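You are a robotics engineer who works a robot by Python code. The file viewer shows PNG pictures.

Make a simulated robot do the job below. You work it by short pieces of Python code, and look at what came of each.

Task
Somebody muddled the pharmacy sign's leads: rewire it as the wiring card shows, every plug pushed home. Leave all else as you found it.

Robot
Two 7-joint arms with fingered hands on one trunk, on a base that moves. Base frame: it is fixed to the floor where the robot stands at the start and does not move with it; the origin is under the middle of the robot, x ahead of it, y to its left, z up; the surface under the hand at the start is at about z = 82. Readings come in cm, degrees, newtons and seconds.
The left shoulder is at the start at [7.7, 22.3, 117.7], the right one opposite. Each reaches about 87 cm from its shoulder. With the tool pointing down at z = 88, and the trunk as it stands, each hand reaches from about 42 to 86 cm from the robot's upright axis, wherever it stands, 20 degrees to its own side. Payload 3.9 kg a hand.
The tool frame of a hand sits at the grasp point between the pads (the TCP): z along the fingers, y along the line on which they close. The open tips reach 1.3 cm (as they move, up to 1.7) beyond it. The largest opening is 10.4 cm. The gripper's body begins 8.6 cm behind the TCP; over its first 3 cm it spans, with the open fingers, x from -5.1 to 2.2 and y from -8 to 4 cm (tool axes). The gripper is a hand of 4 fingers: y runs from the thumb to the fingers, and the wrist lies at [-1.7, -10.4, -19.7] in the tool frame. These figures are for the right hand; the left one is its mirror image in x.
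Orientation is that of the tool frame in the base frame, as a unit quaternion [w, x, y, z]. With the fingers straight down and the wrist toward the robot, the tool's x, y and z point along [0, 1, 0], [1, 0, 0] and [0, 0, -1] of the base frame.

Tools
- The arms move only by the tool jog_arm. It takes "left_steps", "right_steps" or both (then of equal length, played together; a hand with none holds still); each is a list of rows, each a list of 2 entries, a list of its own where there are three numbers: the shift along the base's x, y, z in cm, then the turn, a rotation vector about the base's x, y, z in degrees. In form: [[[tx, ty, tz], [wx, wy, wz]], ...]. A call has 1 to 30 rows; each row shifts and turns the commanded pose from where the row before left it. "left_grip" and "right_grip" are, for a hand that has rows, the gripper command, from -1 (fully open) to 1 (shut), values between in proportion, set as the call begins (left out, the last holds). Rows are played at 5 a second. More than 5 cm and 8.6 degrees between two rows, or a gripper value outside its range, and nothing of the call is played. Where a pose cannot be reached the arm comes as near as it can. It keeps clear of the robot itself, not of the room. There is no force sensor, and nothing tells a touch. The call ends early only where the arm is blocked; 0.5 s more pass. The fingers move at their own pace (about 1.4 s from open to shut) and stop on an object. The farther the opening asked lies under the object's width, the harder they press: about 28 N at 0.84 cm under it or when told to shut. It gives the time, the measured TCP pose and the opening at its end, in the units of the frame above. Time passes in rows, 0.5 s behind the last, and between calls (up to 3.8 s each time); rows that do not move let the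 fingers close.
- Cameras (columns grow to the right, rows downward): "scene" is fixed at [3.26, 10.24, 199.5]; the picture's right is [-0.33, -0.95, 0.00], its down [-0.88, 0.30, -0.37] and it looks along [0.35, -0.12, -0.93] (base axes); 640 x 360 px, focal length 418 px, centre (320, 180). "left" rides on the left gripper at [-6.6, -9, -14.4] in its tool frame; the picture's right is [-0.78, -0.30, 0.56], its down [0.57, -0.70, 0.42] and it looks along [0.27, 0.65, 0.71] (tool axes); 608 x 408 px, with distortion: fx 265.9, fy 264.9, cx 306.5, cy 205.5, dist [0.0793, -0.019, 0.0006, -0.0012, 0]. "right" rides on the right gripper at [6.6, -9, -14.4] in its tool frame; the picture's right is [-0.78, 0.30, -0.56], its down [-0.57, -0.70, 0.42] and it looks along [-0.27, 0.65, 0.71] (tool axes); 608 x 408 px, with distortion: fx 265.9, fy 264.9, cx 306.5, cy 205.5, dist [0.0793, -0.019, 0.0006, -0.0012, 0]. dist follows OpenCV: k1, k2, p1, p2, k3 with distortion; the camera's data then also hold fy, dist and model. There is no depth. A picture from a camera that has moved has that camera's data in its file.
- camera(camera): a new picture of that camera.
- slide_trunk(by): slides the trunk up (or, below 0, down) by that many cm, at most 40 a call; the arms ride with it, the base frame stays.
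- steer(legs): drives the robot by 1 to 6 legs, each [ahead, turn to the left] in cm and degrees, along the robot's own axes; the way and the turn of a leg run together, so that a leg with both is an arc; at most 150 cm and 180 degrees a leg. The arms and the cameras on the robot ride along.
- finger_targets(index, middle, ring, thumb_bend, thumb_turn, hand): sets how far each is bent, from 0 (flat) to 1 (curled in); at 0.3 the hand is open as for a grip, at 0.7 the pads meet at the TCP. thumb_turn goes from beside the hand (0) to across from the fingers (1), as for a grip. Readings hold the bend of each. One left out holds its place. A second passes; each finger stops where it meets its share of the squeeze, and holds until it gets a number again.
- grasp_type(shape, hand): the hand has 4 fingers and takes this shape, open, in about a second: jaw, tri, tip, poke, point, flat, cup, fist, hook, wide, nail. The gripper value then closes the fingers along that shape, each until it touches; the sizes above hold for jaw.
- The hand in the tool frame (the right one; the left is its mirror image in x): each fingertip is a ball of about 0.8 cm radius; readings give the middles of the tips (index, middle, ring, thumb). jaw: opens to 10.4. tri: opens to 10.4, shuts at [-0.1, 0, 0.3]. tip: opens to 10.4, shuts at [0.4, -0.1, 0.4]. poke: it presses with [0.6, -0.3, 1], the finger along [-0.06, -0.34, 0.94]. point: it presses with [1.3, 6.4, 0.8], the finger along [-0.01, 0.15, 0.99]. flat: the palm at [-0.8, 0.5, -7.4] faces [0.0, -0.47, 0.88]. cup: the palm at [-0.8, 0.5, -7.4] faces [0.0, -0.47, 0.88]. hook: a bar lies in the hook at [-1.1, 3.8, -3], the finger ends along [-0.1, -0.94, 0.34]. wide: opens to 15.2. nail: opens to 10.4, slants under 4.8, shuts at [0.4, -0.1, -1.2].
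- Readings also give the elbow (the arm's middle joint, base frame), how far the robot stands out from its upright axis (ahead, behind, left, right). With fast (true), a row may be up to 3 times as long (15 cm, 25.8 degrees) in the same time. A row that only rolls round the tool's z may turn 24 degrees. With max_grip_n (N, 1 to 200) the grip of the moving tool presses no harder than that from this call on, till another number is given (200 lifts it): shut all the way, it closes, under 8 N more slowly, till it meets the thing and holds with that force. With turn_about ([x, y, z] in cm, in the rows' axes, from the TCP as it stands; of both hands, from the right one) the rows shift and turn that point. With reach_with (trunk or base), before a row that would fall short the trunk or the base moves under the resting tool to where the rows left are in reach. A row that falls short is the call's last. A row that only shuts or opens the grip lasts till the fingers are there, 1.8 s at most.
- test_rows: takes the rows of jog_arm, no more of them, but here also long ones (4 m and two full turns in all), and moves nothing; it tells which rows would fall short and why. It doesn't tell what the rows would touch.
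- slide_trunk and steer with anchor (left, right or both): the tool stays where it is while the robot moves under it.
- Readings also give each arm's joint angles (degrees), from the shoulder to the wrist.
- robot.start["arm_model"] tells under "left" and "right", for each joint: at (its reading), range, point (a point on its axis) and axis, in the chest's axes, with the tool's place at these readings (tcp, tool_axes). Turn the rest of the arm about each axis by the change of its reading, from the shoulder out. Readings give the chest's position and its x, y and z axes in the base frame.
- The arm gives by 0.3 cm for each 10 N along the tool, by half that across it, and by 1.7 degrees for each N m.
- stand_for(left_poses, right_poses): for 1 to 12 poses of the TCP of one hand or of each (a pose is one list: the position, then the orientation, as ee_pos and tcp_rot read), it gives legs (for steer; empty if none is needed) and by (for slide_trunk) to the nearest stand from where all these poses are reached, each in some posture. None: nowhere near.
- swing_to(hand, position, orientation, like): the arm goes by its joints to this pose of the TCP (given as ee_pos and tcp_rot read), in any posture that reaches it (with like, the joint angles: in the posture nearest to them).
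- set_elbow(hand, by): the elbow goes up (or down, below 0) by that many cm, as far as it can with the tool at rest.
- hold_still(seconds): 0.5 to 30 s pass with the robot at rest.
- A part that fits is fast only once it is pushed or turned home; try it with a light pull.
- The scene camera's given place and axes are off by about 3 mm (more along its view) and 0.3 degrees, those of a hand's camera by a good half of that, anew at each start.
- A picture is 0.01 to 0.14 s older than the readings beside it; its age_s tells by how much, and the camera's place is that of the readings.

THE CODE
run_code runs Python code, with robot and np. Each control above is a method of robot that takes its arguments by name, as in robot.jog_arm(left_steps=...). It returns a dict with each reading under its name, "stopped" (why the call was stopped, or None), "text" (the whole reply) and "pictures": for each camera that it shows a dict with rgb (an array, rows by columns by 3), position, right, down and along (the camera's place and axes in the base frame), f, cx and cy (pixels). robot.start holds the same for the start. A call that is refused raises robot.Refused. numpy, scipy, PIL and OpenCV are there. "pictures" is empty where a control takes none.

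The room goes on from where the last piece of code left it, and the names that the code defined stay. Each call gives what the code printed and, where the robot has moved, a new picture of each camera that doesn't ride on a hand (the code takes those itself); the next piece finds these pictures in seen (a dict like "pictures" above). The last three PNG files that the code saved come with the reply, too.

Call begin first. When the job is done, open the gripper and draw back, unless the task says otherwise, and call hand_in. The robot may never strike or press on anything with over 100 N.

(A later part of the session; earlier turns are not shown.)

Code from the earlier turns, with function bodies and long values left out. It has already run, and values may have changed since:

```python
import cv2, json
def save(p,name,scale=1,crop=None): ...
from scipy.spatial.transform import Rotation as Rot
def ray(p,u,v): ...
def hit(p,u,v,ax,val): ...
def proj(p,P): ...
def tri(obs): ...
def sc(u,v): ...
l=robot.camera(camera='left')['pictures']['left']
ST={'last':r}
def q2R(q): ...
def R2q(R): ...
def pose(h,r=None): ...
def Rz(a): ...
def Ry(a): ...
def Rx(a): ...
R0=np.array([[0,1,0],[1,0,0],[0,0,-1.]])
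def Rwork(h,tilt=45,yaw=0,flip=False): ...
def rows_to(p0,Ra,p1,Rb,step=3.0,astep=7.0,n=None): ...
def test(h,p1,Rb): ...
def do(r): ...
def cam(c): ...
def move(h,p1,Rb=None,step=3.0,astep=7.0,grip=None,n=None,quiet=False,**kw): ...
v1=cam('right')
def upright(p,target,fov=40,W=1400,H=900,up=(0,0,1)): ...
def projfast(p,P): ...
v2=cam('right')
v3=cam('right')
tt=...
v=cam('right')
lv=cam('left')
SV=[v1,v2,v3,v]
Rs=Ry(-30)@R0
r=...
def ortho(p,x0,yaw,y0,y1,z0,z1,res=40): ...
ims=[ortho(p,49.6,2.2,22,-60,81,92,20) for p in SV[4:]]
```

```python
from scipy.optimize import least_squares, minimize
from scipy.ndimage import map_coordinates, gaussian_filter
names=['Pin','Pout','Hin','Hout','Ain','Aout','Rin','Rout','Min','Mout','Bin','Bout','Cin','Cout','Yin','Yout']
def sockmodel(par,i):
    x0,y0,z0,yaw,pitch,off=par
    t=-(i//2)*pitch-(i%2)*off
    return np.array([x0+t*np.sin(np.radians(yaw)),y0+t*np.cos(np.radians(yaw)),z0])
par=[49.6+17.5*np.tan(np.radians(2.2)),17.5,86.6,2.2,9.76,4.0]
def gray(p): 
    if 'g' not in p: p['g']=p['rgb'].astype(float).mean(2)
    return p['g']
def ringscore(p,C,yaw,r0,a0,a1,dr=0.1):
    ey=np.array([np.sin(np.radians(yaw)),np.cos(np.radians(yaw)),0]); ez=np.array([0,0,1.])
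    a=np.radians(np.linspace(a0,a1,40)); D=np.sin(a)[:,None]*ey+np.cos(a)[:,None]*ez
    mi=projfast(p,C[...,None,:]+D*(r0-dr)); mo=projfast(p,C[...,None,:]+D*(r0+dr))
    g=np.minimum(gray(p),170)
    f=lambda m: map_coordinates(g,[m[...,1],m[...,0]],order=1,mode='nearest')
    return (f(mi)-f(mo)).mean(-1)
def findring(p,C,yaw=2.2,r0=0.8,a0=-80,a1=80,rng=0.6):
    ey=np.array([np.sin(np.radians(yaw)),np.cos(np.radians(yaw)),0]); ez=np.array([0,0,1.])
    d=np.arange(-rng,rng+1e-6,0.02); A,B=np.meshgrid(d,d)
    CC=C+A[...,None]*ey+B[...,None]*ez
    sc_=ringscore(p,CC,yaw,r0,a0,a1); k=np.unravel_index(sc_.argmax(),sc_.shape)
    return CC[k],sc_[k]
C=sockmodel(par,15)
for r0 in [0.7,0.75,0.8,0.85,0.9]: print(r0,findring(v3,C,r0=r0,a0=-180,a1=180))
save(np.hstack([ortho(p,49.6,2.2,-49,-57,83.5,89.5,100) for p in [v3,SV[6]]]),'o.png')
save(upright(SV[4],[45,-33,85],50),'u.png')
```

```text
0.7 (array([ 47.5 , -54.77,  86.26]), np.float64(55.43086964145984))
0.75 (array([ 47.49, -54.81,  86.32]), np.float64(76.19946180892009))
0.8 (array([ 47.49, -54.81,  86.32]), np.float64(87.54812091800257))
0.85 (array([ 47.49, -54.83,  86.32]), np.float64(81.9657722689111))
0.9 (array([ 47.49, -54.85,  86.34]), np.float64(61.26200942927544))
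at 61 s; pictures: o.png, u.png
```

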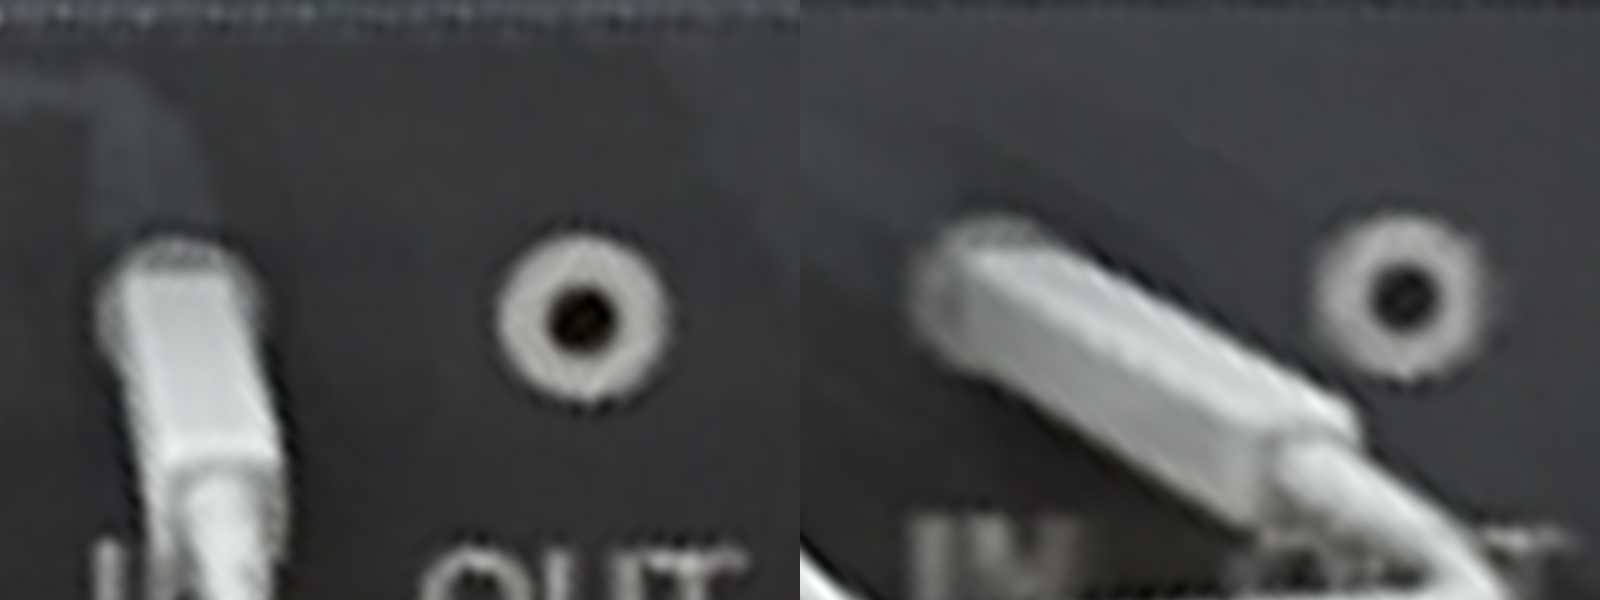

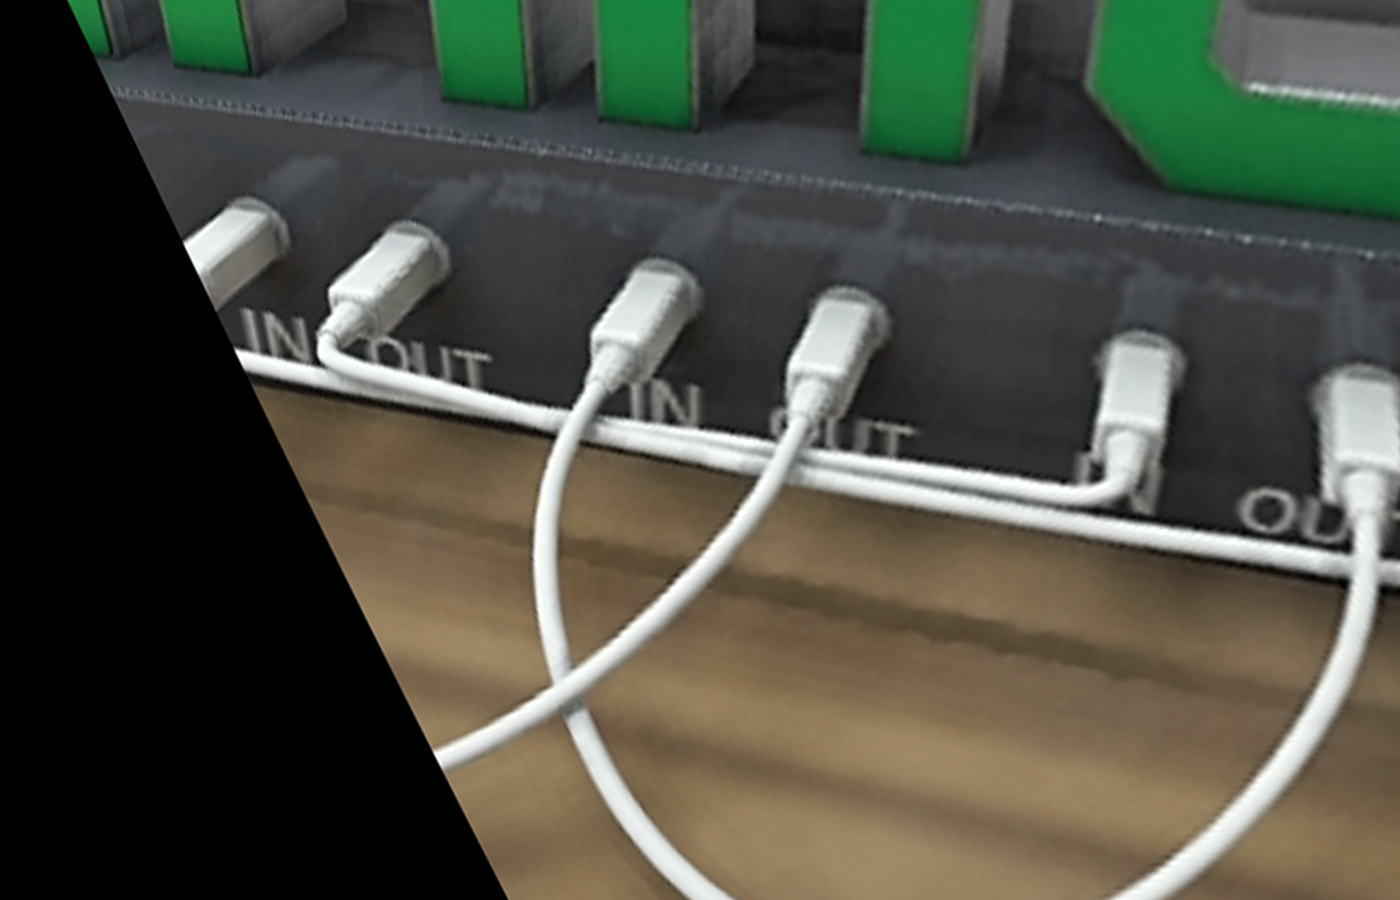

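```python
def handmask_build():
    # pixels covered by the right hand in survey views: low variance over views
    G=np.stack([gray(p) for p in SV[4:]]); return G.std(0)
par[2]=86.45
obs=[]
for k,p in enumerate(SV):
    for i in range(16):
        C=sockmodel(par,i); u,vv=proj(p,C)[0]
        if not(12<u<596 and 12<vv<396): continue
        if u>255 and vv>125: continue
        d=C-p['position']; 
        if d@p['along']<5 or abs(d[1])>0.8*abs(d[0]): continue
        X,sco=findring(p,C,r0=0.82,a0=-75,a1=75,rng=0.5)
        if sco>25: obs.append((k,i,proj(p,X)[0],sco,X))
print(len(obs))
def resid(z):
    out=[]
    for k,i,uv,sco,X in obs:
        dc=z[6+3*k:9+3*k]
        out+=list((proj(SV[k],sockmodel(z[:6],i)-dc)[0]-uv)/0.4)
    out+=list(z[6:]/0.1)
    return np.array(out)
f=least_squares(resid,np.r_[par,np.zeros(3*len(SV))],loss='soft_l1')
print(f.x[:6]); print(f.x[6:].reshape(-1,3)); print(np.std(f.fun[:2*len(obs)])*0.4)
for o,e in zip(obs,f.fun[:2*len(obs)].reshape(-1,2)*0.4): print(o[0],names[o[1]],round(o[3]),o[4],e)
```

```text
51
[50.69 17.61 86.41  2.48  9.79  3.99]
[[-0.08 -0.    0.08]
 [ 0.07  0.22  0.1 ]
 [ 0.33 -0.06  0.01]
 [-0.   -0.    0.  ]
 [ 0.16 -0.02  0.04]
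 [ 0.07 -0.05  0.19]
 [-0.    0.07 -0.  ]
 [ 0.02  0.01 -0.03]
 [-0.08  0.01 -0.05]
 [-0.16  0.01 -0.08]
 [-0.05 -0.14 -0.04]
 [-0.07  0.02 -0.21]]
0.502622823156444
0 Aout 56 [49.36 -6.26 86.53] [-0.34 -0.54]
0 Rin 64 [ 49.14 -11.9   86.53] [0.3  0.08]
0 Rout 71 [ 48.99 -15.86  86.53] [0.08 0.04]
0 Min 74 [ 48.77 -21.57  86.51] [0.1  0.03]
0 Mout 73 [ 48.62 -25.53  86.51] [0.   0.06]
0 Bin 69 [ 48.4  -31.26  86.51] [-0.07  0.15]
1 Bout 65 [ 48.24 -35.52  86.39] [-0.17  0.03]
1 Cin 63 [ 48.01 -41.28  86.37] [-0.03 -0.04]
2 Mout 63 [ 48.64 -25.01  85.99] [ 4.87 -0.31]
2 Bin 74 [ 48.4  -31.14  86.29] [ 0.1  -0.06]
2 Bout 72 [ 48.25 -35.16  86.29] [-0.05 -0.04]
2 Cin 69 [ 48.03 -41.    86.29] [-0.27 -0.02]
2 Cout 65 [ 47.87 -44.99  86.29] [-0.15  0.16]
2 Yin 62 [ 47.65 -50.81  86.29] [-0.1   0.33]
4 Min 72 [ 48.77 -21.51  86.37] [ 0.35 -0.33]
4 Mout 77 [ 48.62 -25.49  86.37] [ 0.24 -0.24]
4 Bin 75 [ 48.4  -31.26  86.39] [-0.    0.02]
4 Bout 75 [ 48.25 -35.26  86.39] [-0.16  0.04]
4 Cin 71 [ 48.02 -41.06  86.39] [-0.29  0.11]
4 Cout 68 [ 47.87 -45.01  86.41] [-0.13  0.51]
5 Rout 76 [ 48.99 -15.78  86.33] [0.01 0.  ]
5 Min 78 [ 48.77 -21.51  86.31] [ 0.06 -0.01]
5 Mout 74 [ 48.62 -25.49  86.29] [-0.02 -0.15]
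5 Bin 71 [ 48.4  -31.22  86.29] [0.1 0.1]
5 Bout 72 [ 48.25 -35.22  86.27] [-0.01 -0.05]
6 Aout 74 [49.36 -6.2  86.59] [0.07 0.01]
6 Rin 79 [ 49.14 -11.92  86.57] [ 0.02 -0.07]
6 Rout 78 [ 48.99 -15.88  86.57] [-0.15 -0.06]
6 Min 73 [ 48.77 -21.59  86.55] [0. 0.]
6 Mout 71 [ 48.62 -25.55  86.55] [-0.04  0.08]
7 Hout 73 [49.74  3.61 86.63] [0.14 0.07]
7 Ain 75 [49.52 -2.11 86.61] [ 0.02 -0.06]
7 Aout 80 [49.37 -6.06 86.61] [-0.19 -0.07]
7 Rin 75 [ 49.15 -11.78  86.59] [-0.07 -0.04]
7 Rout 71 [ 49.   -15.72  86.59] [0.02 0.12]
8 Hin 80 [49.89  7.57 86.71] [-0.01 -0.03]
8 Hout 79 [49.74  3.65 86.69] [ 0.05 -0.09]
8 Ain 77 [49.52 -2.05 86.69] [-0.06  0.  ]
8 Aout 72 [49.37 -5.98 86.69] [-0.16  0.05]
8 Rin 70 [ 49.15 -11.66  86.67] [0.13 0.19]
9 Pin 73 [50.26 17.24 86.83] [-0.27  0.12]
9 Pout 81 [50.11 13.36 86.79] [0.12 0.04]
9 Hin 85 [49.89  7.67 86.77] [-0.14 -0.18]
9 Hout 79 [49.75  3.79 86.77] [0.14 0.11]
9 Ain 73 [49.53 -1.91 86.75] [0.08 0.02]
10 Pin 86 [50.28 17.6  86.71] [-0.05 -0.02]
10 Pout 80 [50.13 13.68 86.69] [ 0.05 -0.05]
10 Hin 79 [49.91  7.99 86.69] [-0.    0.06]
10 Hout 77 [49.76  4.07 86.69] [0.08 0.21]
11 Pin 85 [50.27 17.56 86.89] [-0.15 -0.02]
11 Pout 83 [50.12 13.66 86.89] [0.02 0.19]
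at 61 s; pictures: none, as the robot has not moved
```

```python
obs=[o for o in obs if not(o[0]==2 and o[1]==9)]
def adj(p,dt,dr,dw=np.zeros(3),dwr=np.zeros(3)):
    M=np.stack([p['right'],p['down'],p['along']],1)
    U,_,Vt=np.linalg.svd(M); M=U@Vt
    M2=Rot.from_rotvec(dwr,degrees=True).as_matrix()@M@Rot.from_rotvec(dr,degrees=True).as_matrix()
    q=dict(p); q.update(position=p['position']+M@dt+dw,right=M2[:,0],down=M2[:,1],along=M2[:,2]); return q
def resid(z):
    out=[]; Q=[adj(SV[k],z[6:9],z[9:12],z[12+6*k:15+6*k],z[15+6*k:18+6*k]) for k in range(len(SV))]
    for k,i,uv,sco,X in obs:
        out+=list((projfast(Q[k],sockmodel(z[:6],i))-uv)/0.15)
    out+=list(z[6:9]/0.17)+list(z[9:12]/0.17)
    e=z[12:].reshape(-1,6); out+=list((e[:,:3]/0.07).ravel())+list((e[:,3:]/0.12).ravel())
    return np.array(out)
f=least_squares(resid,np.r_[f.x[:6],np.zeros(6+6*len(SV))],loss='soft_l1')
print(f.x[:6],f.x[6:12]); print(f.x[12:].reshape(-1,6)); print(np.std(f.fun[:2*len(obs)])*0.15)
print('sd',np.sqrt(np.diag(np.linalg.inv(f.jac.T@f.jac)))[:12])
par=f.x[:6].copy(); MR=(f.x[6:9].copy(),f.x[9:12].copy())
SVa=[adj(SV[k],*MR,f.x[12+6*k:15+6*k],f.x[15+6*k:18+6*k]) for k in range(len(SV))]
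S={n:sockmodel(par,i) for i,n in enumerate(names)}; print(S)
YAW=-par[3]
EX=Rz(YAW)@np.array([1,0,0.]); EY=Rz(YAW)@np.array([0,1,0.]); EZ=np.array([0,0,1.])
def drawline(im,p,A,B,col=(255,0,0)):
    a,b=projfast(p,np.array(A)),projfast(p,np.array(B)); cv2.line(im,tuple(np.int32(a*16)),tuple(np.int32(b*16)),col,1,cv2.LINE_AA,4)
def drawplug(q,C,ax=None,ey=None,L0=0.1,L1=2.3,w=0.5,col=(255,0,0),pin=0):
    im=q['rgb']; ax=EX if ax is None else ax; ey=EY if ey is None else ey; ez=np.cross(ax,ey)
    cs=[(1,1),(1,-1),(-1,-1),(-1,1)]
    for j,(a,b) in enumerate(cs):
        o=C+ey*w*a+ez*w*b; a2,b2=cs[(j+1)%4]; o2=C+ey*w*a2+ez*w*b2
        drawline(im,q,o-ax*L0,o-ax*L1,col); drawline(im,q,o-ax*L0,o2-ax*L0,col); drawline(im,q,o-ax*L1,o2-ax*L1,col)
    drawline(im,q,C+ax*pin,C-ax*3.3,(0,160,255))
T=[]
for k,n in [(0,'Rin'),(4,'Mout'),(6,'Yin'),(1,'Bout'),(9,'Rin'),(8,'Hin')]:
    q=upright(SVa[k],S[n]-EX*1.5,14,520,480); drawplug(q,S[n]); T.append(q['rgb'])
save(np.vstack([np.hstack(T[:3]),np.hstack(T[3:])]),'o.png')
```

```text
[50.85 17.53 86.29  2.78  9.79  4.  ] [-0.1   0.   -0.03 -0.32  0.16  0.1 ]
[[-0.09 -0.06  0.06  0.11 -0.02  0.1 ]
 [-0.01 -0.    0.02  0.01 -0.01 -0.01]
 [ 0.15  0.01 -0.01  0.03 -0.05 -0.11]
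 [ 0.   -0.   -0.    0.    0.    0.  ]
 [ 0.03  0.    0.01  0.1  -0.04 -0.12]
 [-0.01 -0.03  0.14 -0.05 -0.11  0.01]
 [-0.    0.06 -0.01  0.    0.01  0.03]
 [ 0.04  0.04 -0.03 -0.04  0.01 -0.04]
 [-0.02  0.02 -0.02 -0.    0.04 -0.01]
 [-0.03 -0.   -0.03 -0.07  0.08  0.06]
 [ 0.03 -0.07 -0.01 -0.05 -0.01 -0.12]
 [-0.03  0.02 -0.05  0.02  0.12  0.02]]
0.08941910471909464
sd [0.18 0.12 0.13 0.11 0.02 0.01 0.11 0.12 0.17 0.21 0.17 0.08]
{'Pin': array([50.85, 17.53, 86.29]), 'Pout': array([50.66, 13.54, 86.29]), 'Hin': array([50.38,  7.76, 86.29]), 'Hout': array([50.18,  3.76, 86.29]), 'Ain': array([49.9 , -2.02, 86.29]), 'Aout': array([49.71, -6.01, 86.29]), 'Rin': array([ 49.43, -11.8 ,  86.29]), 'Rout': array([ 49.23, -15.79,  86.29]), 'Min': array([ 48.95, -21.58,  86.29]), 'Mout': array([ 48.76, -25.57,  86.29]), 'Bin': array([ 48.48, -31.35,  86.29]), 'Bout': array([ 48.28, -35.34,  86.29]), 'Cin': array([ 48.  , -41.13,  86.29]), 'Cout': array([ 47.81, -45.12,  86.29]), 'Yin': array([ 47.53, -50.91,  86.29]), 'Yout': array([ 47.33, -54.9 ,  86.29])}
at 61 s; pictures: o.png
```

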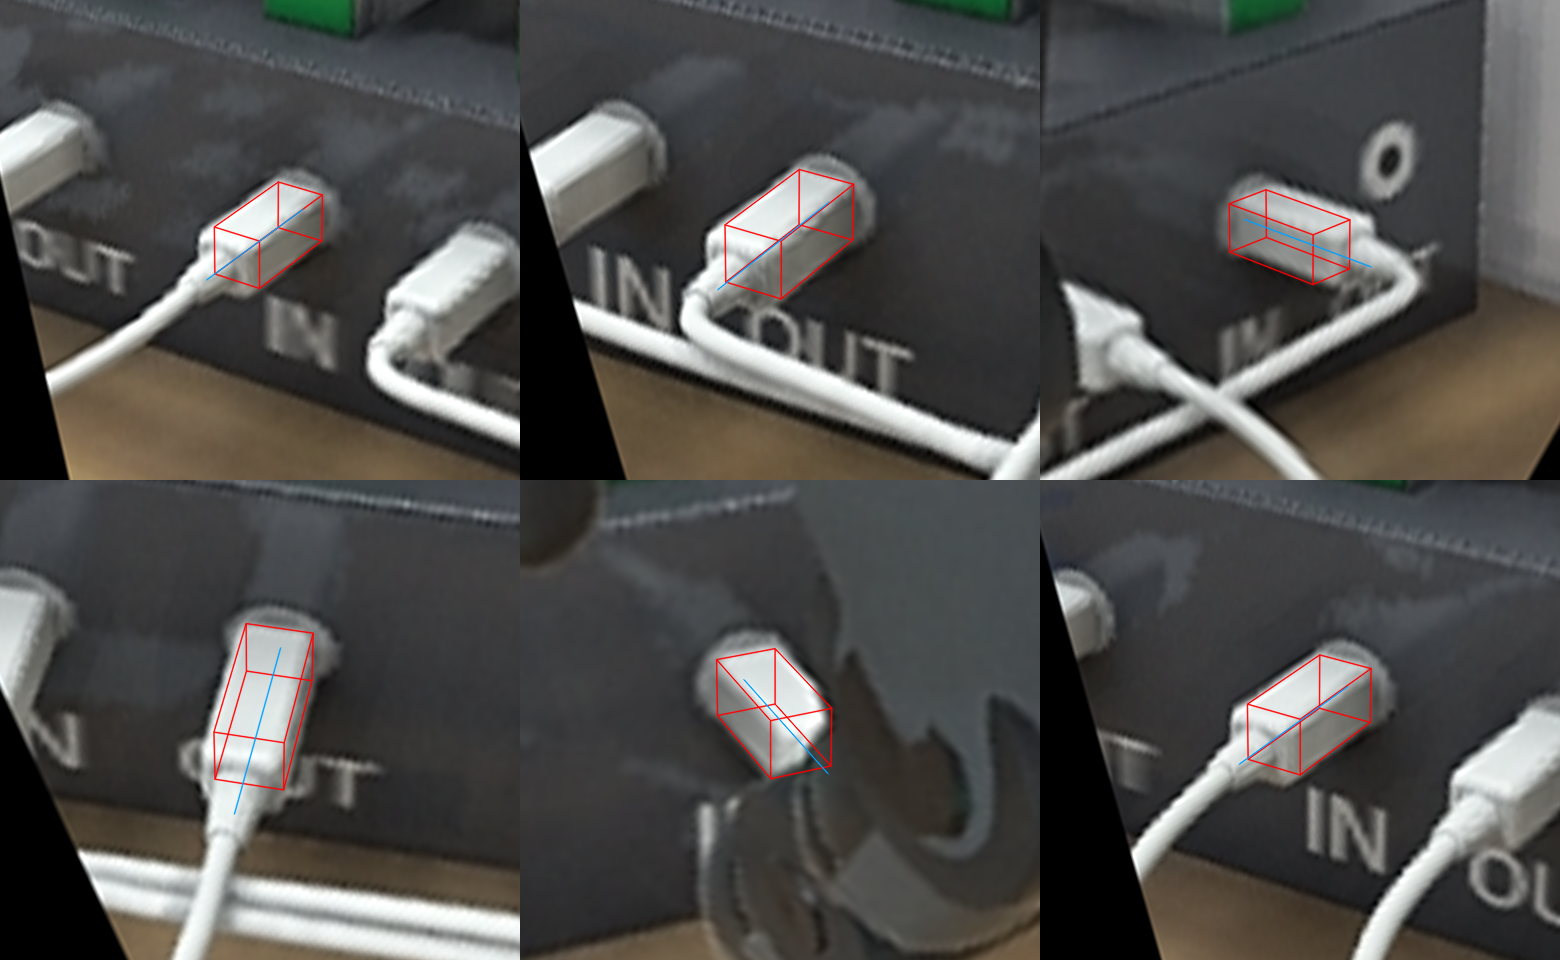

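```python
def tiles(qs,name='o.png',cols=3,grid=True):
    T=[]
    for q in qs:
        im=q['rgb'].copy()
        if grid:
            for x in range(0,im.shape[1],50): cv2.line(im,(x,0),(x,6),(255,255,0),1)
            for y in range(0,im.shape[0],50): cv2.line(im,(0,y),(6,y),(255,255,0),1)
        T.append(im)
    while len(T)%cols: T.append(np.zeros_like(T[0]))
    save(np.vstack([np.hstack(T[i:i+cols]) for i in range(0,len(T),cols)]),name)
QS=[upright(SVa[k],S['Rin']-EX*1.8,12,500,500) for k in [0,3,6,7,8]]
QS.append(upright(l,S['Rin']-EX*1.8,12,500,500))
tiles(QS)
for q in QS: print(q['along'])
```

```text
[ 0.76  0.45 -0.48]
[ 0.84  0.13 -0.53]
[ 0.8   0.35 -0.49]
[ 0.85  0.12 -0.52]
[ 0.85 -0.15 -0.51]
[ 0.64 -0.48 -0.6 ]
at 61 s; pictures: o.png
```

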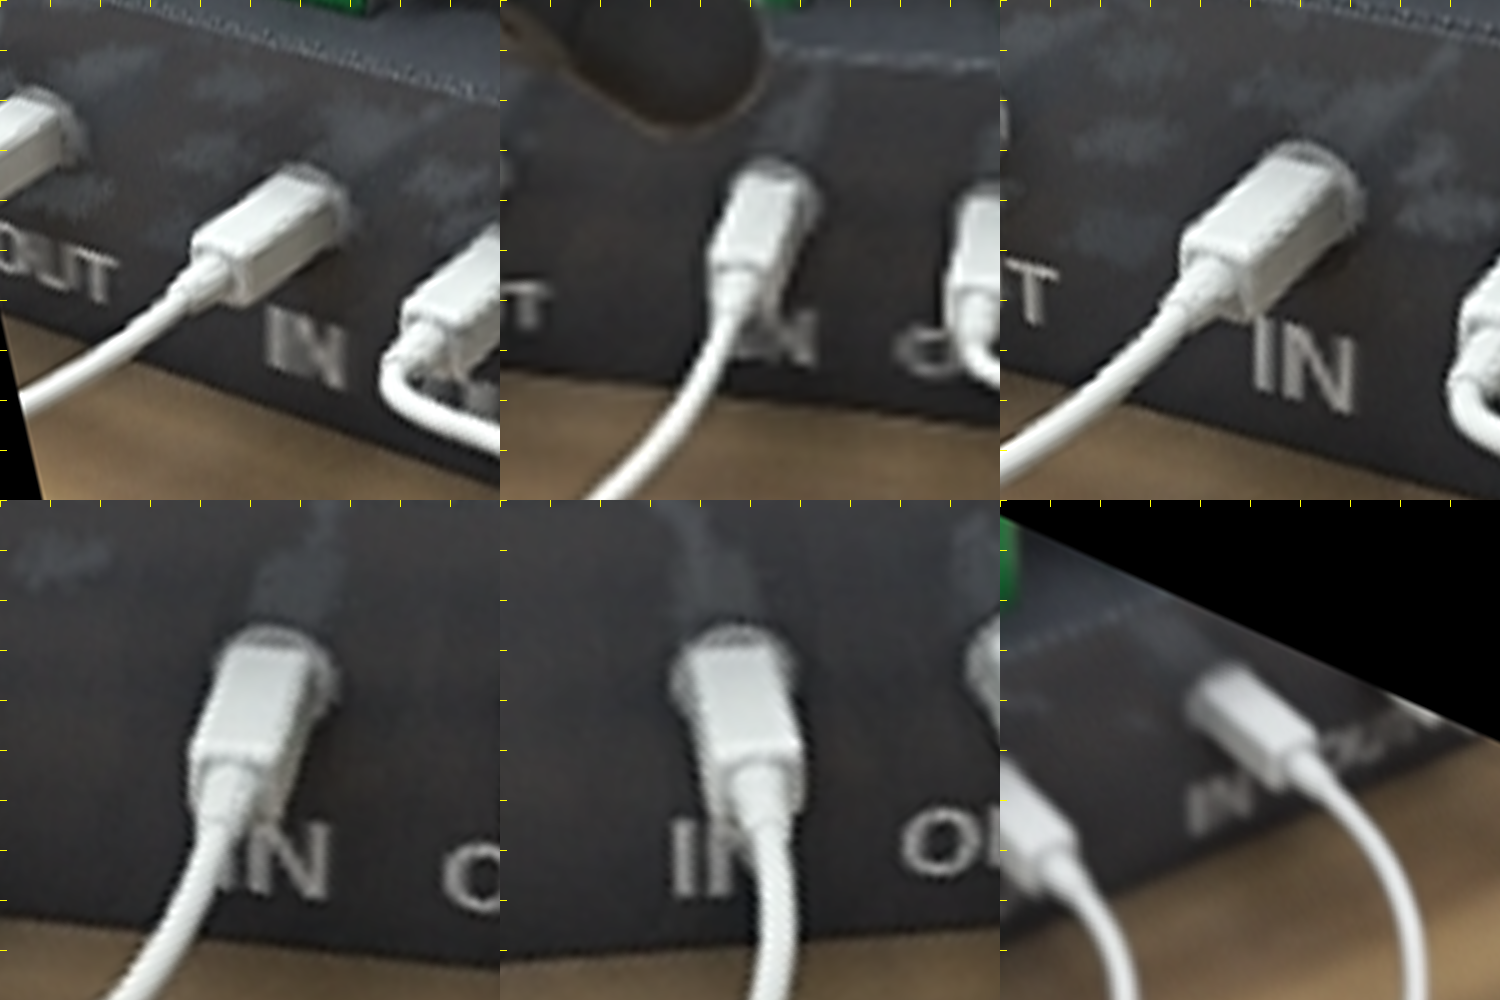

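```python
def loc(P,n): d=np.array(P)-S[n]; return np.array([d@EX,d@EY,d[2]])
a,e=tri([(QS[0],217,251),(QS[2],213,254),(QS[3],235,251),(QS[4],255,250)]); print(loc(a,'Rin'),e)
b,e=tri([(QS[0],303,182),(QS[2],302,166),(QS[3],269,149),(QS[4],236,146)]); print(loc(b,'Rin'),e)
c,e=tri([(QS[0],188,292),(QS[2],186,308),(QS[3],220,320),(QS[4],266,320)]); print(loc(c,'Rin'),e)
for q,(u0,u1) in [(QS[3],(190,280)),(QS[4],(208,303))]:
    print('width',(u1-u0)/q['f']*np.linalg.norm(a-q['position']))
# panel top edge / bottom edge check
save(np.vstack([upright(SVa[k],S['Yout']+EY*-1,22,700,500)['rgb'] for k in [2,6]]),'o.png')
QY=[upright(SVa[k],S['Yout']+EY*-1,22,700,500) for k in [2,6]]
```

```text
[-2.72  0.04  0.46] [0.06, 0.08, 0.06, 0.08]
[-0.17  0.01  0.58] [0.01, 0.04, 0.04, 0.05]
[-3.58  0.03  0.05] [0.01, 0.03, 0.02, 0.02]
width 1.104842677038295
width 1.1670497402363669
at 61 s; pictures: o.png
```

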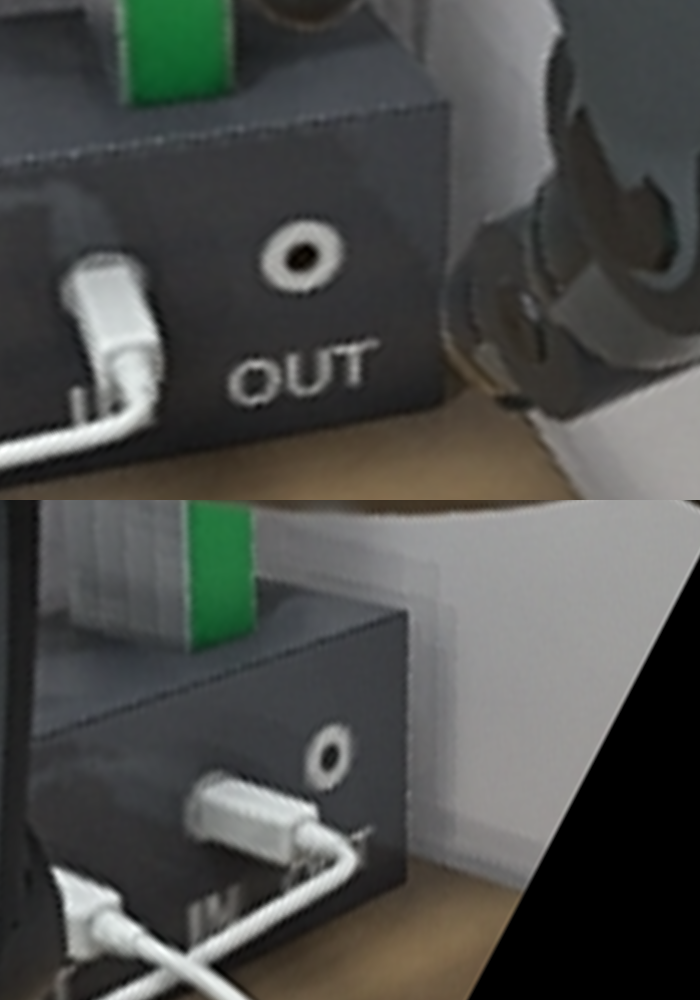

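```python
PIN={'right':np.array([0.8,-0.1,0.35]),'left':np.array([-0.8,-0.1,0.35])}
CMD={}
def sync(h): CMD[h]=pose(h)
def go(h,P,R=None,step=3.0,astep=7.0,n=None,quiet=False,pad=0,**kw):
    """P: wanted place of the pinch point; commanded pose is tracked"""
    p0,Ra=CMD[h]; R=Ra if R is None else R
    p1=np.array(P,float)-R@PIN[h]
    rows=rows_to(p0,Ra,p1,R,step,astep,n)+[[[0,0,0],[0,0,0]]]*pad
    ok=True
    while rows:
        r=do(robot.jog_arm(**{h+'_steps':rows[:30]},**kw)); rows=rows[30:]
        bad=[x for x in r['text'].split('\n') if 'reach' in x or 'block' in x or 'short' in x]
        if bad or r.get('stopped'): print('!!',bad); ok=False; break
    if ok: CMD[h]=(p1,R)
    else: sync(h)
    p,Rm=pose(h)
    if not quiet: print(h,'pinch',p+Rm@PIN[h],'meas-cmd',p+Rm@PIN[h]-np.array(P),'rot',Rot.from_matrix(Rm@R.T).as_rotvec(degrees=True),'w',r[h+'_width'],'elb',r[h+'_elbow'])
    return ok
def pinch(h): p,R=CMD[h]; return p+R@PIN[h]
def fing(h,**kw):
    r=do(robot.finger_targets(hand=h,**kw)); t=np.array(r[h+'_fingertips'])
    print(h,'idx',t[0],'thb',t[3],'gap %.2f'%(np.linalg.norm(t[0]-t[3])-1.6),'bend',r[h+'_bend'],'w',r[h+'_width']); return t
sync('right'); sync('left')
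RN=Rwork('right',35,YAW)
go('right',[37,-5,98],Ry(-30)@R0)
go('right',[38,-21,97],RN)
t=fing('right',index=0.61,thumb_bend=0.62,thumb_turn=0.935,middle=1,ring=1)
go('right',S['Min']-1.55*EX+[-3,0,6],RN)
print(ST['last']['right_joint angles'])
p=cam('right'); save(p,'r.png',2.5)
```

```text
right pinch [37.12 -4.96 98.2 ] meas-cmd [0.12 0.04 0.2 ] rot [-0.03  0.41  0.41] w 2.95 elb [1.72, -34.75, 97.02]
right pinch [ 38.19 -20.94  97.  ] meas-cmd [0.19 0.06 0.  ] rot [ 0.03 -0.17  0.39] w 2.95 elb [0.32, -23.85, 92.54]
right idx [0.7  1.85 0.44] thb [ 0.76 -2.1   0.36] gap 2.35 bend [0.61, 1.0, 1.0, 0.63, 0.96] w 2.5
right pinch [ 44.77 -21.64  92.27] meas-cmd [ 0.37 -0.14 -0.01] rot [ 0.03 -0.17  0.39] w 2.5 elb [2.19, -23.88, 94.13]
[29.8, 8.0, -22.8, 87.2, -29.9, -101.0, 123.3]
at 68 s; pictures: scene, r.png
```

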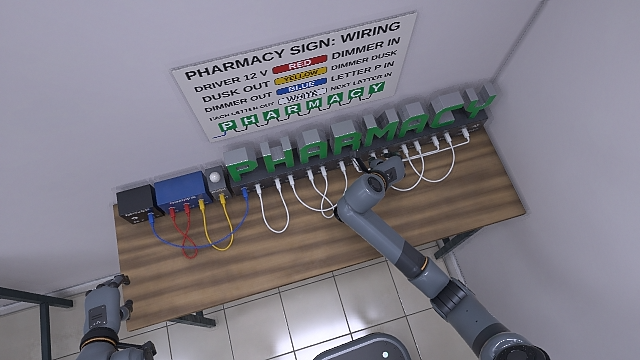

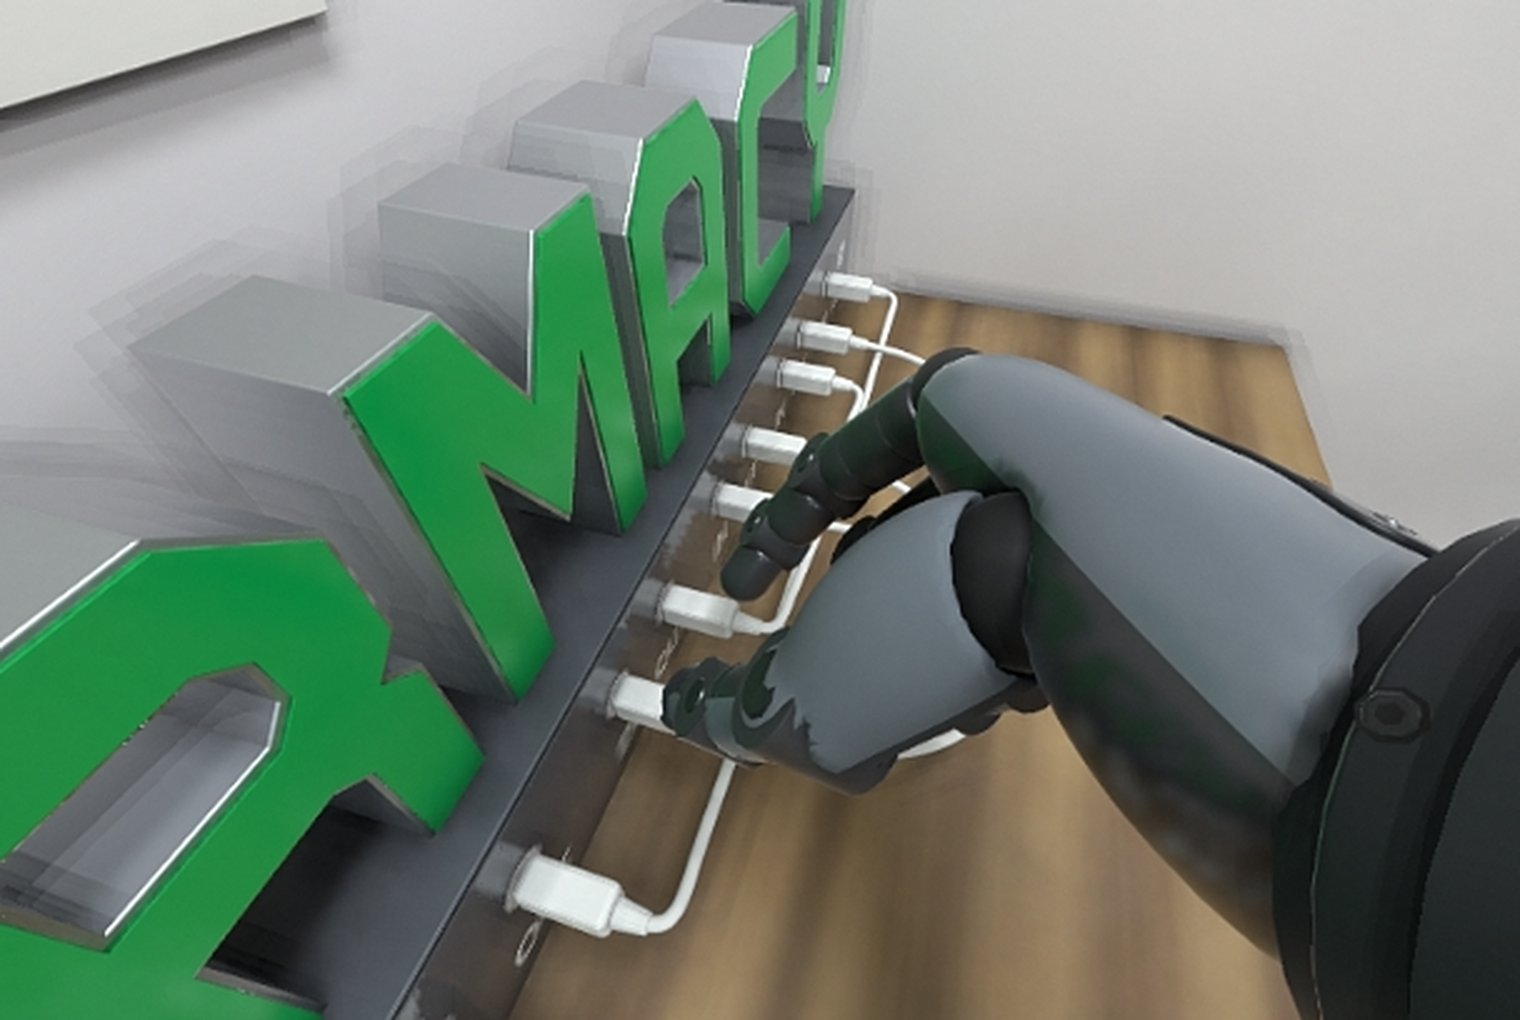

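```python
MC={'right':MR,'left':(np.zeros(3),np.zeros(3))}
def shot(h):
    p=cam(h); q=adj(p,*MC[h]); q['raw']=p; q['tool']=pose(h); q['tips']=np.array(ST['last'][h+'_fingertips']); q['cmd']=CMD[h]; q['h']=h
    return q
def circle(q,C,rad,e1,e2,col):
    a=np.linspace(0,2*np.pi,33)
    P=[C+rad*(np.cos(t)*e1+np.sin(t)*e2) for t in a]
    for A,B in zip(P[:-1],P[1:]): drawline(q['rgb'],q,A,B,col)
def overlay(p,target,fov=30,W=900,H=900,plugs=None,up=None,tips=True,rings=None):
    q=upright(p,target,fov,W,H,up=(EX if up is None else up))
    for n in (rings if rings is not None else S):
        if np.linalg.norm(S[n]-target)<15: circle(q,S[n],0.82,EY,EZ,(0,255,0))
    for n in plugs or []: drawplug(q,S[n],L0=0.15,L1=2.7,w=0.55)
    if tips and 'tool' in p:
        t,R=p['tool']
        for k in (0,3): circle(q,t+R@p['tips'][k],0.8,q['right'],q['down'],(255,255,0))
    return q
p=shot('right')
save(overlay(p,S['Min']-EX,60,1200,800,['Rout','Min','Mout','Bin','Bout','Cin']),'o.png')
```

```text
at 68 s; pictures: o.png
```

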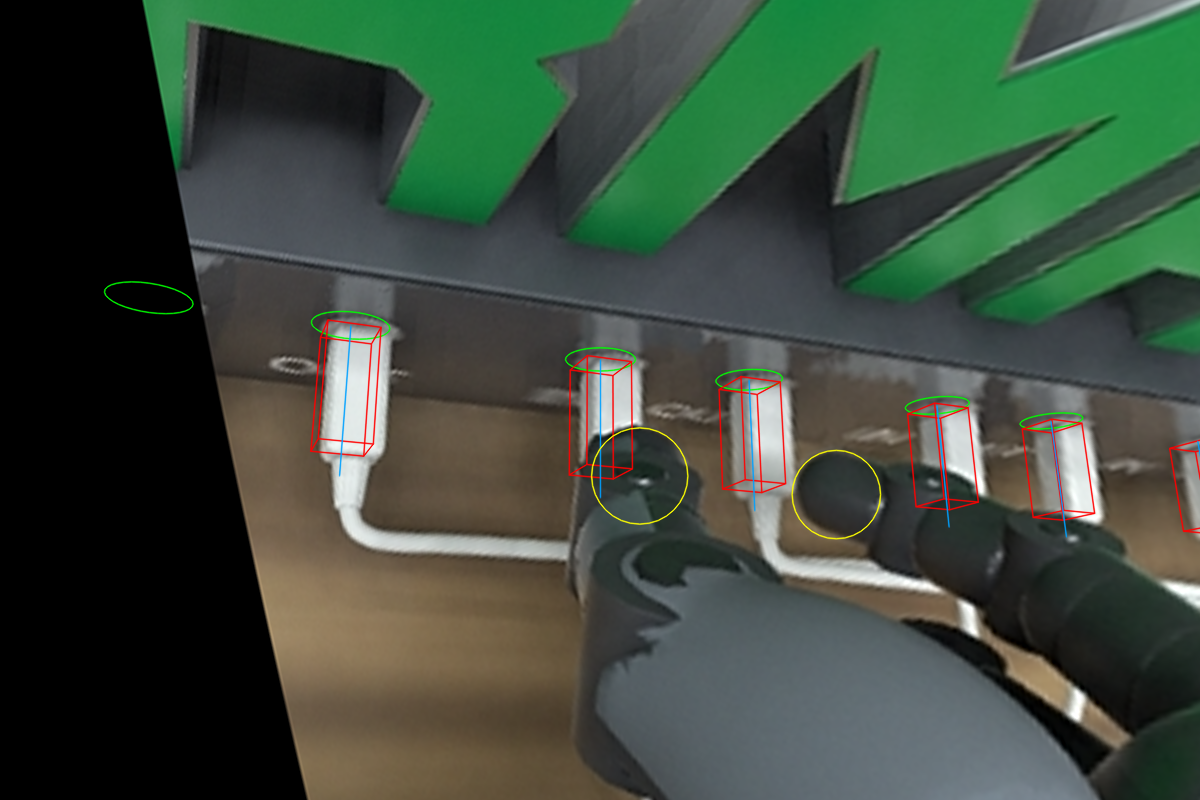

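```python
from scipy.spatial import ConvexHull
def boxpts(C,ax,ey,L0=0.15,L1=2.7,w=0.55,c=0.08):
    ez=np.cross(ax,ey); P=[]
    for L in (L0,L1):
        for a in (1,-1):
            for b in (1,-1):
                P+=[C-ax*L+ey*a*w+ez*b*(w-c),C-ax*L+ey*a*(w-c)+ez*b*w]
    return np.array(P)
def hullsamples(uv,n=80):
    H=uv[ConvexHull(uv).vertices]; H2=np.roll(H,-1,0); L=np.linalg.norm(H2-H,axis=1); cs=np.r_[0,np.cumsum(L)]
    t=(np.arange(n)+.5)/n*cs[-1]; j=np.searchsorted(cs,t)-1; d=(H2-H)[j]/L[j,None]
    P=H[j]+d*(t-cs[j])[:,None]; N=np.stack([d[:,1],-d[:,0]],1)
    return P,N
def findplug(p,C,rng=5,img=None,ax=None,ey=None,d=0.9):
    ax=EX if ax is None else ax; ey=EY if ey is None else ey
    uv=projfast(p,boxpts(C,ax,ey)); P,N=hullsamples(uv)
    g=np.minimum(gray(p),185) if img is None else img
    def best(c,rng,st):
        dd=np.arange(-rng,rng+1e-6,st); A,B=np.meshgrid(dd,dd); D=np.stack([A,B],-1)+c
        f=lambda m: map_coordinates(g,[m[...,1],m[...,0]],order=1,mode='nearest')
        sc_=np.clip(f(P+D[...,None,:]-N*d)-f(P+D[...,None,:]+N*d),-20,120).mean(-1)
        k=np.unravel_index(sc_.argmax(),sc_.shape); return D[k],sc_[k]
    c,_=best(np.zeros(2),rng,0.5); c,sco=best(c,0.6,0.05)
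    return projfast(p,C-ax*1.42)+c,sco,c
VIEWS=[x for x in SV]+[p['raw']]
def free_px(u,vv,h='right'):
    if h=='left': u=613-u
    if not(14<u<594 and 14<vv<394): return False
    # rough outline of the hand in its own camera
    poly=np.array([(255,270),(280,225),(310,170),(375,128),(420,135),(608,195),(608,408),(490,408),(440,330),(340,330),(255,295)],np.float32)
    return cv2.pointPolygonTest(poly,(float(u),float(vv)),True)<-8
def plugobs(q,skip=(),rng=5,h='right'):
    out=[]
    for i,n in enumerate(names):
        if n in skip or n in('Pin','Yout'): continue
        C=S[n]; d=C-q['position']
        if d@q['along']<5 or np.linalg.norm(d)>38: continue
        if not all(free_px(*projfast(q,C-EX*L),h) for L in (0,2.7)): continue
        uv,sco,c=findplug(q,C,rng)
        if sco>35: out.append((i,uv,sco,c))
    return out
POBS=[]
for k,vw in enumerate(VIEWS):
    q=SVa[k] if k<len(SVa) else adj(vw,*MR)
    o=plugobs(q); POBS+=[(k,)+x for x in o]
    print(k,[(names[i],round(s_),np.round(c,1).tolist()) for i,uv,s_,c in o])
```

```text
0 [('Min', 67, [-0.3, -0.4]), ('Mout', 74, [0.1, -0.5]), ('Bin', 77, [0.4, -0.8]), ('Bout', 82, [0.3, -0.5])]
1 [('Bout', 65, [-0.4, 0.4])]
2 [('Bout', 69, [-0.8, -0.2]), ('Cin', 70, [-0.5, -0.2]), ('Cout', 77, [-0.1, -0.6]), ('Yin', 81, [-0.2, -0.4])]
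3 []
4 [('Mout', 63, [-0.6, -0.3]), ('Bin', 68, [-0.5, -0.3]), ('Bout', 67, [-0.5, -0.2]), ('Cin', 73, [0.1, -0.8]), ('Cout', 82, [0.1, -0.4])]
5 [('Rout', 61, [-0.1, -0.3]), ('Min', 66, [-0.3, -0.4]), ('Mout', 68, [0.0, -0.4]), ('Bin', 71, [-0.0, -0.5]), ('Bout', 77, [0.2, -0.5])]
6 [('Rin', 65, [-0.5, -0.4]), ('Rout', 66, [-0.5, -0.4]), ('Min', 74, [-0.1, -0.4]), ('Mout', 74, [0.3, -0.6])]
7 [('Ain', 70, [-0.2, -0.4]), ('Aout', 65, [-0.7, -0.3]), ('Rin', 67, [-0.2, -0.7]), ('Rout', 76, [-0.0, -0.7]), ('Min', 77, [0.1, -0.4])]
8 [('Hin', 73, [-0.0, -0.2]), ('Hout', 62, [-0.2, -0.5]), ('Ain', 69, [-0.2, -0.4]), ('Aout', 78, [-0.1, -0.9]), ('Rin', 77, [0.3, -0.9])]
9 [('Pout', 64, [-0.4, -0.4]), ('Hin', 67, [0.0, -0.4]), ('Hout', 70, [0.0, -0.6]), ('Ain', 74, [0.5, -0.8])]
10 [('Pout', 72, [0.2, -0.5]), ('Hin', 69, [0.6, -0.9]), ('Hout', 78, [0.6, -0.7])]
11 [('Pout', 76, [0.6, -0.8])]
12 [('Rout', 67, [3.6, -2.7])]
at 68 s; pictures: none, as the robot has not moved
```

```python
LOG=[]
for n,off,tl in [('Min',[-7,0,5],35),('Bin',[-7,0,5],35),('Cin',[-7,0,5],35),('Cin',[-5,0,5],50),('Bin',[-5,0,5],50),('Min',[-5,0,5],50),('Rin',[-7,0,5],35),('Rout',[-7,0,5],35)]:
    go('right',S[n]-1.55*EX+off,Rwork('right',tl,YAW))
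    q=shot('right'); VIEWS.append(q['raw']); k=len(VIEWS)-1
    o=plugobs(q); POBS+=[(k,)+x for x in o]
    print(k,[(names[i],round(s_),np.round(c,1).tolist()) for i,uv,s_,c in o])
def resid(z):
    out=[]; Q=[adj(VIEWS[k],z[6:9],z[9:12],z[12+6*k:15+6*k],z[15+6*k:18+6*k]) for k in range(len(VIEWS))]
    for k,i,uv,sco,X in obs:
        out+=list((projfast(Q[k],sockmodel(z[:6],i))-uv)/0.2)
    for k,i,uv,sco,c in POBS:
        out+=list((projfast(Q[k],sockmodel(z[:6],i)-1.42*EX)-uv)/0.4)
    out+=list(z[6:9]/0.17)+list(z[9:12]/0.17)
    e=z[12:].reshape(-1,6); out+=list((e[:,:3]/0.07).ravel())+list((e[:,3:]/0.15).ravel())
    return np.array(out)
f=least_squares(resid,np.r_[par,MR[0],MR[1],np.zeros(6*len(VIEWS))],loss='soft_l1')
print(f.x[:6],f.x[6:12]); print(f.x[12:].reshape(-1,6)); print(np.std(f.fun[:2*len(obs)])*0.2,np.std(f.fun[2*len(obs):2*len(obs)+2*len(POBS)])*0.4)
print('sd',np.sqrt(np.diag(np.linalg.inv(f.jac.T@f.jac)))[:12])
```

```text
right pinch [ 40.66 -21.54  91.35] meas-cmd [ 0.25 -0.04  0.06] rot [-0.01 -0.28  0.5 ] w 2.5 elb [-0.61, -24.38, 92.23]
13 [('Rout', 70, [2.0, -2.5]), ('Min', 77, [1.8, -2.0]), ('Mout', 77, [1.8, -1.8]), ('Bin', 75, [1.8, -1.6]), ('Bout', 70, [1.8, -1.5]), ('Cin', 77, [1.8, -1.3])]
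right pinch [ 40.09 -31.36  91.12] meas-cmd [ 0.16 -0.09 -0.16] rot [ 0.21 -0.17  0.57] w 2.51 elb [-3.44, -29.16, 91.77]
14 [('Mout', 69, [1.8, -0.8]), ('Bin', 80, [1.6, -1.0]), ('Bout', 81, [1.7, -1.0]), ('Cin', 81, [1.7, -1.0]), ('Cout', 79, [1.7, -1.0]), ('Yin', 77, [1.6, -1.1])]
right pinch [ 39.68 -41.08  91.37] meas-cmd [ 0.22 -0.03  0.09] rot [ 0.1  -0.17  0.53] w 2.51 elb [-4.99, -32.95, 92.22]
15 [('Bout', 70, [2.3, -2.0]), ('Cin', 85, [2.0, -1.6]), ('Cout', 89, [1.9, -1.4]), ('Yin', 85, [1.8, -1.2])]
right pinch [ 41.46 -40.94  91.25] meas-cmd [ 0.    0.11 -0.04] rot [-0.01  0.2   0.37] w 2.51 elb [-7.5, -32.79, 91.78]
16 [('Bout', 71, [-0.5, -1.1])]
right pinch [ 42.12 -31.19  91.34] meas-cmd [0.19 0.08 0.05] rot [-0.01  0.2   0.37] w 2.51 elb [-5.71, -28.21, 90.59]
17 [('Mout', 70, [-0.7, -1.3])]
right pinch [ 42.52 -21.52  91.29] meas-cmd [ 0.11 -0.02 -0.  ] rot [-0.01  0.2   0.37] w 2.51 elb [-3.04, -26.28, 91.2]
18 [('Rout', 71, [-0.9, -4.0])]
right pinch [ 40.95 -11.77  91.22] meas-cmd [ 0.07 -0.04 -0.07] rot [ 0.06 -0.28  0.28] w 2.51 elb [2.35, -20.15, 93.73]
19 [('Aout', 71, [1.3, -1.9]), ('Rin', 76, [1.0, -1.2]), ('Rout', 79, [0.8, -0.9]), ('Min', 72, [0.8, -0.7]), ('Mout', 68, [0.8, -0.5]), ('Bin', 71, [0.8, -0.3])]
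right pinch [ 40.82 -15.76  91.24] meas-cmd [ 0.13 -0.04 -0.05] rot [ 0.17 -0.39  0.31] w 2.51 elb [1.09, -22.32, 92.96]
20 [('Rin', 71, [-0.4, -0.3]), ('Rout', 81, [-0.1, -0.4]), ('Min', 76, [0.2, -0.6]), ('Mout', 73, [0.4, -0.6]), ('Bin', 71, [0.7, -0.6]), ('Bout', 68, [0.8, -0.6])]
[50.67 17.49 86.51  2.82  9.78  3.99] [ 0.06  0.11 -0.15 -0.11  0.04  0.22]
[[-0.11 -0.04  0.04  0.11 -0.04  0.06]
 [-0.01  0.    0.05  0.01 -0.06  0.01]
 [ 0.08  0.    0.01  0.03 -0.13 -0.1 ]
 [-0.    0.    0.   -0.    0.   -0.  ]
 [ 0.01  0.01  0.02  0.12 -0.09 -0.11]
 [-0.03 -0.02  0.12 -0.05 -0.21  0.02]
 [ 0.    0.04  0.    0.03 -0.03  0.07]
 [ 0.03  0.04 -0.01 -0.02 -0.03 -0.04]
 [-0.02  0.   -0.    0.    0.   -0.  ]
 [-0.02 -0.   -0.02 -0.07  0.03  0.04]
 [ 0.01 -0.05  0.01 -0.05 -0.07 -0.19]
 [-0.02  0.   -0.03  0.02  0.08 -0.01]
 [ 0.07  0.07  0.01  0.09 -0.11  0.04]
 [ 0.03  0.01 -0.04  0.09 -0.02  0.12]
 [ 0.06 -0.05 -0.04  0.08 -0.05  0.03]
 [ 0.03  0.03 -0.01  0.06 -0.04  0.06]
 [-0.02 -0.02 -0.01 -0.03  0.03 -0.02]
 [-0.02 -0.02 -0.01 -0.03  0.05 -0.03]
 [-0.05  0.05 -0.04  0.09  0.14  0.03]
 [-0.01  0.02  0.04 -0.02 -0.   -0.  ]
 [-0.01 -0.11 -0.04 -0.    0.04  0.04]]
0.12200181956350907 0.2514112743550022
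sd [0.11 0.08 0.13 0.09 0.02 0.01 0.09 0.09 0.13 0.12 0.11 0.08]
at 77 s; pictures: scene
```

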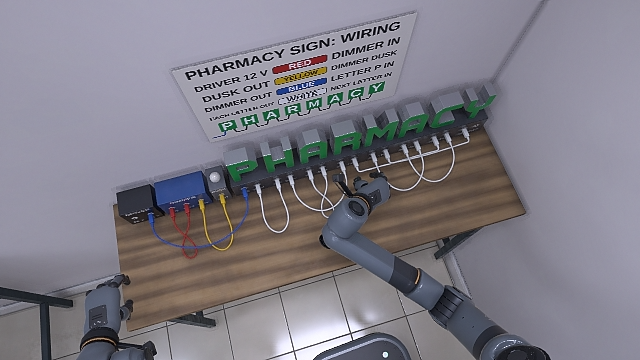

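```python
par=f.x[:6].copy(); MR=(f.x[6:9].copy(),f.x[9:12].copy()); MC['right']=MR
S.update({n:sockmodel(par,i) for i,n in enumerate(names)})
YAW=-par[3]; EX=Rz(YAW)@np.array([1,0,0.]); EY=Rz(YAW)@np.array([0,1,0.])
RN=Rwork('right',38,YAW)
p0,Ra=CMD['right']; CMD['right']=(p0+np.array([0.16,-0.03,0]),Rot.from_rotvec([0.05,-0.15,0.42],degrees=True).as_matrix()@Ra)
PIN['right']=np.array([0.73,-0.12,0.4])
t=fing('right',index=0.62,thumb_bend=0.63)
go('right',S['Min']-1.55*EX+[-2,0,4.5],RN)
go('right',S['Min']-1.55*EX+[0,0,2.2],RN,step=1.5)
p=shot('right'); a=overlay(p,S['Min']-EX,45,800,700,['Rout','Min','Mout'])
go('right',S['Min']-1.55*EX+[0,0,0],RN,step=0.6)
p=shot('right'); b=overlay(p,S['Min']-EX,45,800,700,['Rout','Min','Mout'])
print(p['tips'])
tiles([a,b],cols=2)
```

```text
right idx [0.7  1.85 0.44] thb [ 0.83 -2.03  0.4 ] gap 2.28 bend [0.61, 1.0, 1.0, 0.64, 0.96] w 2.32
right pinch [ 45.12 -21.47  90.94] meas-cmd [-0.08  0.04 -0.06] rot [0.22 0.29 0.11] w 2.34 elb [2.33, -25.35, 93.76]
right pinch [ 47.17 -21.43  88.65] meas-cmd [-0.03  0.08 -0.05] rot [0.07 0.19 0.18] w 2.34 elb [3.51, -24.88, 94.88]
right pinch [ 47.26 -21.4   86.44] meas-cmd [ 0.06  0.11 -0.06] rot [0.07 0.19 0.18] w 2.34 elb [2.82, -25.44, 94.71]
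[[ 0.8   1.79  0.46]
 [-1.11 -0.72 -5.62]
 [-2.98 -0.96 -6.23]
 [ 0.83 -2.03  0.4 ]]
at 81 s; pictures: scene, o.png
```

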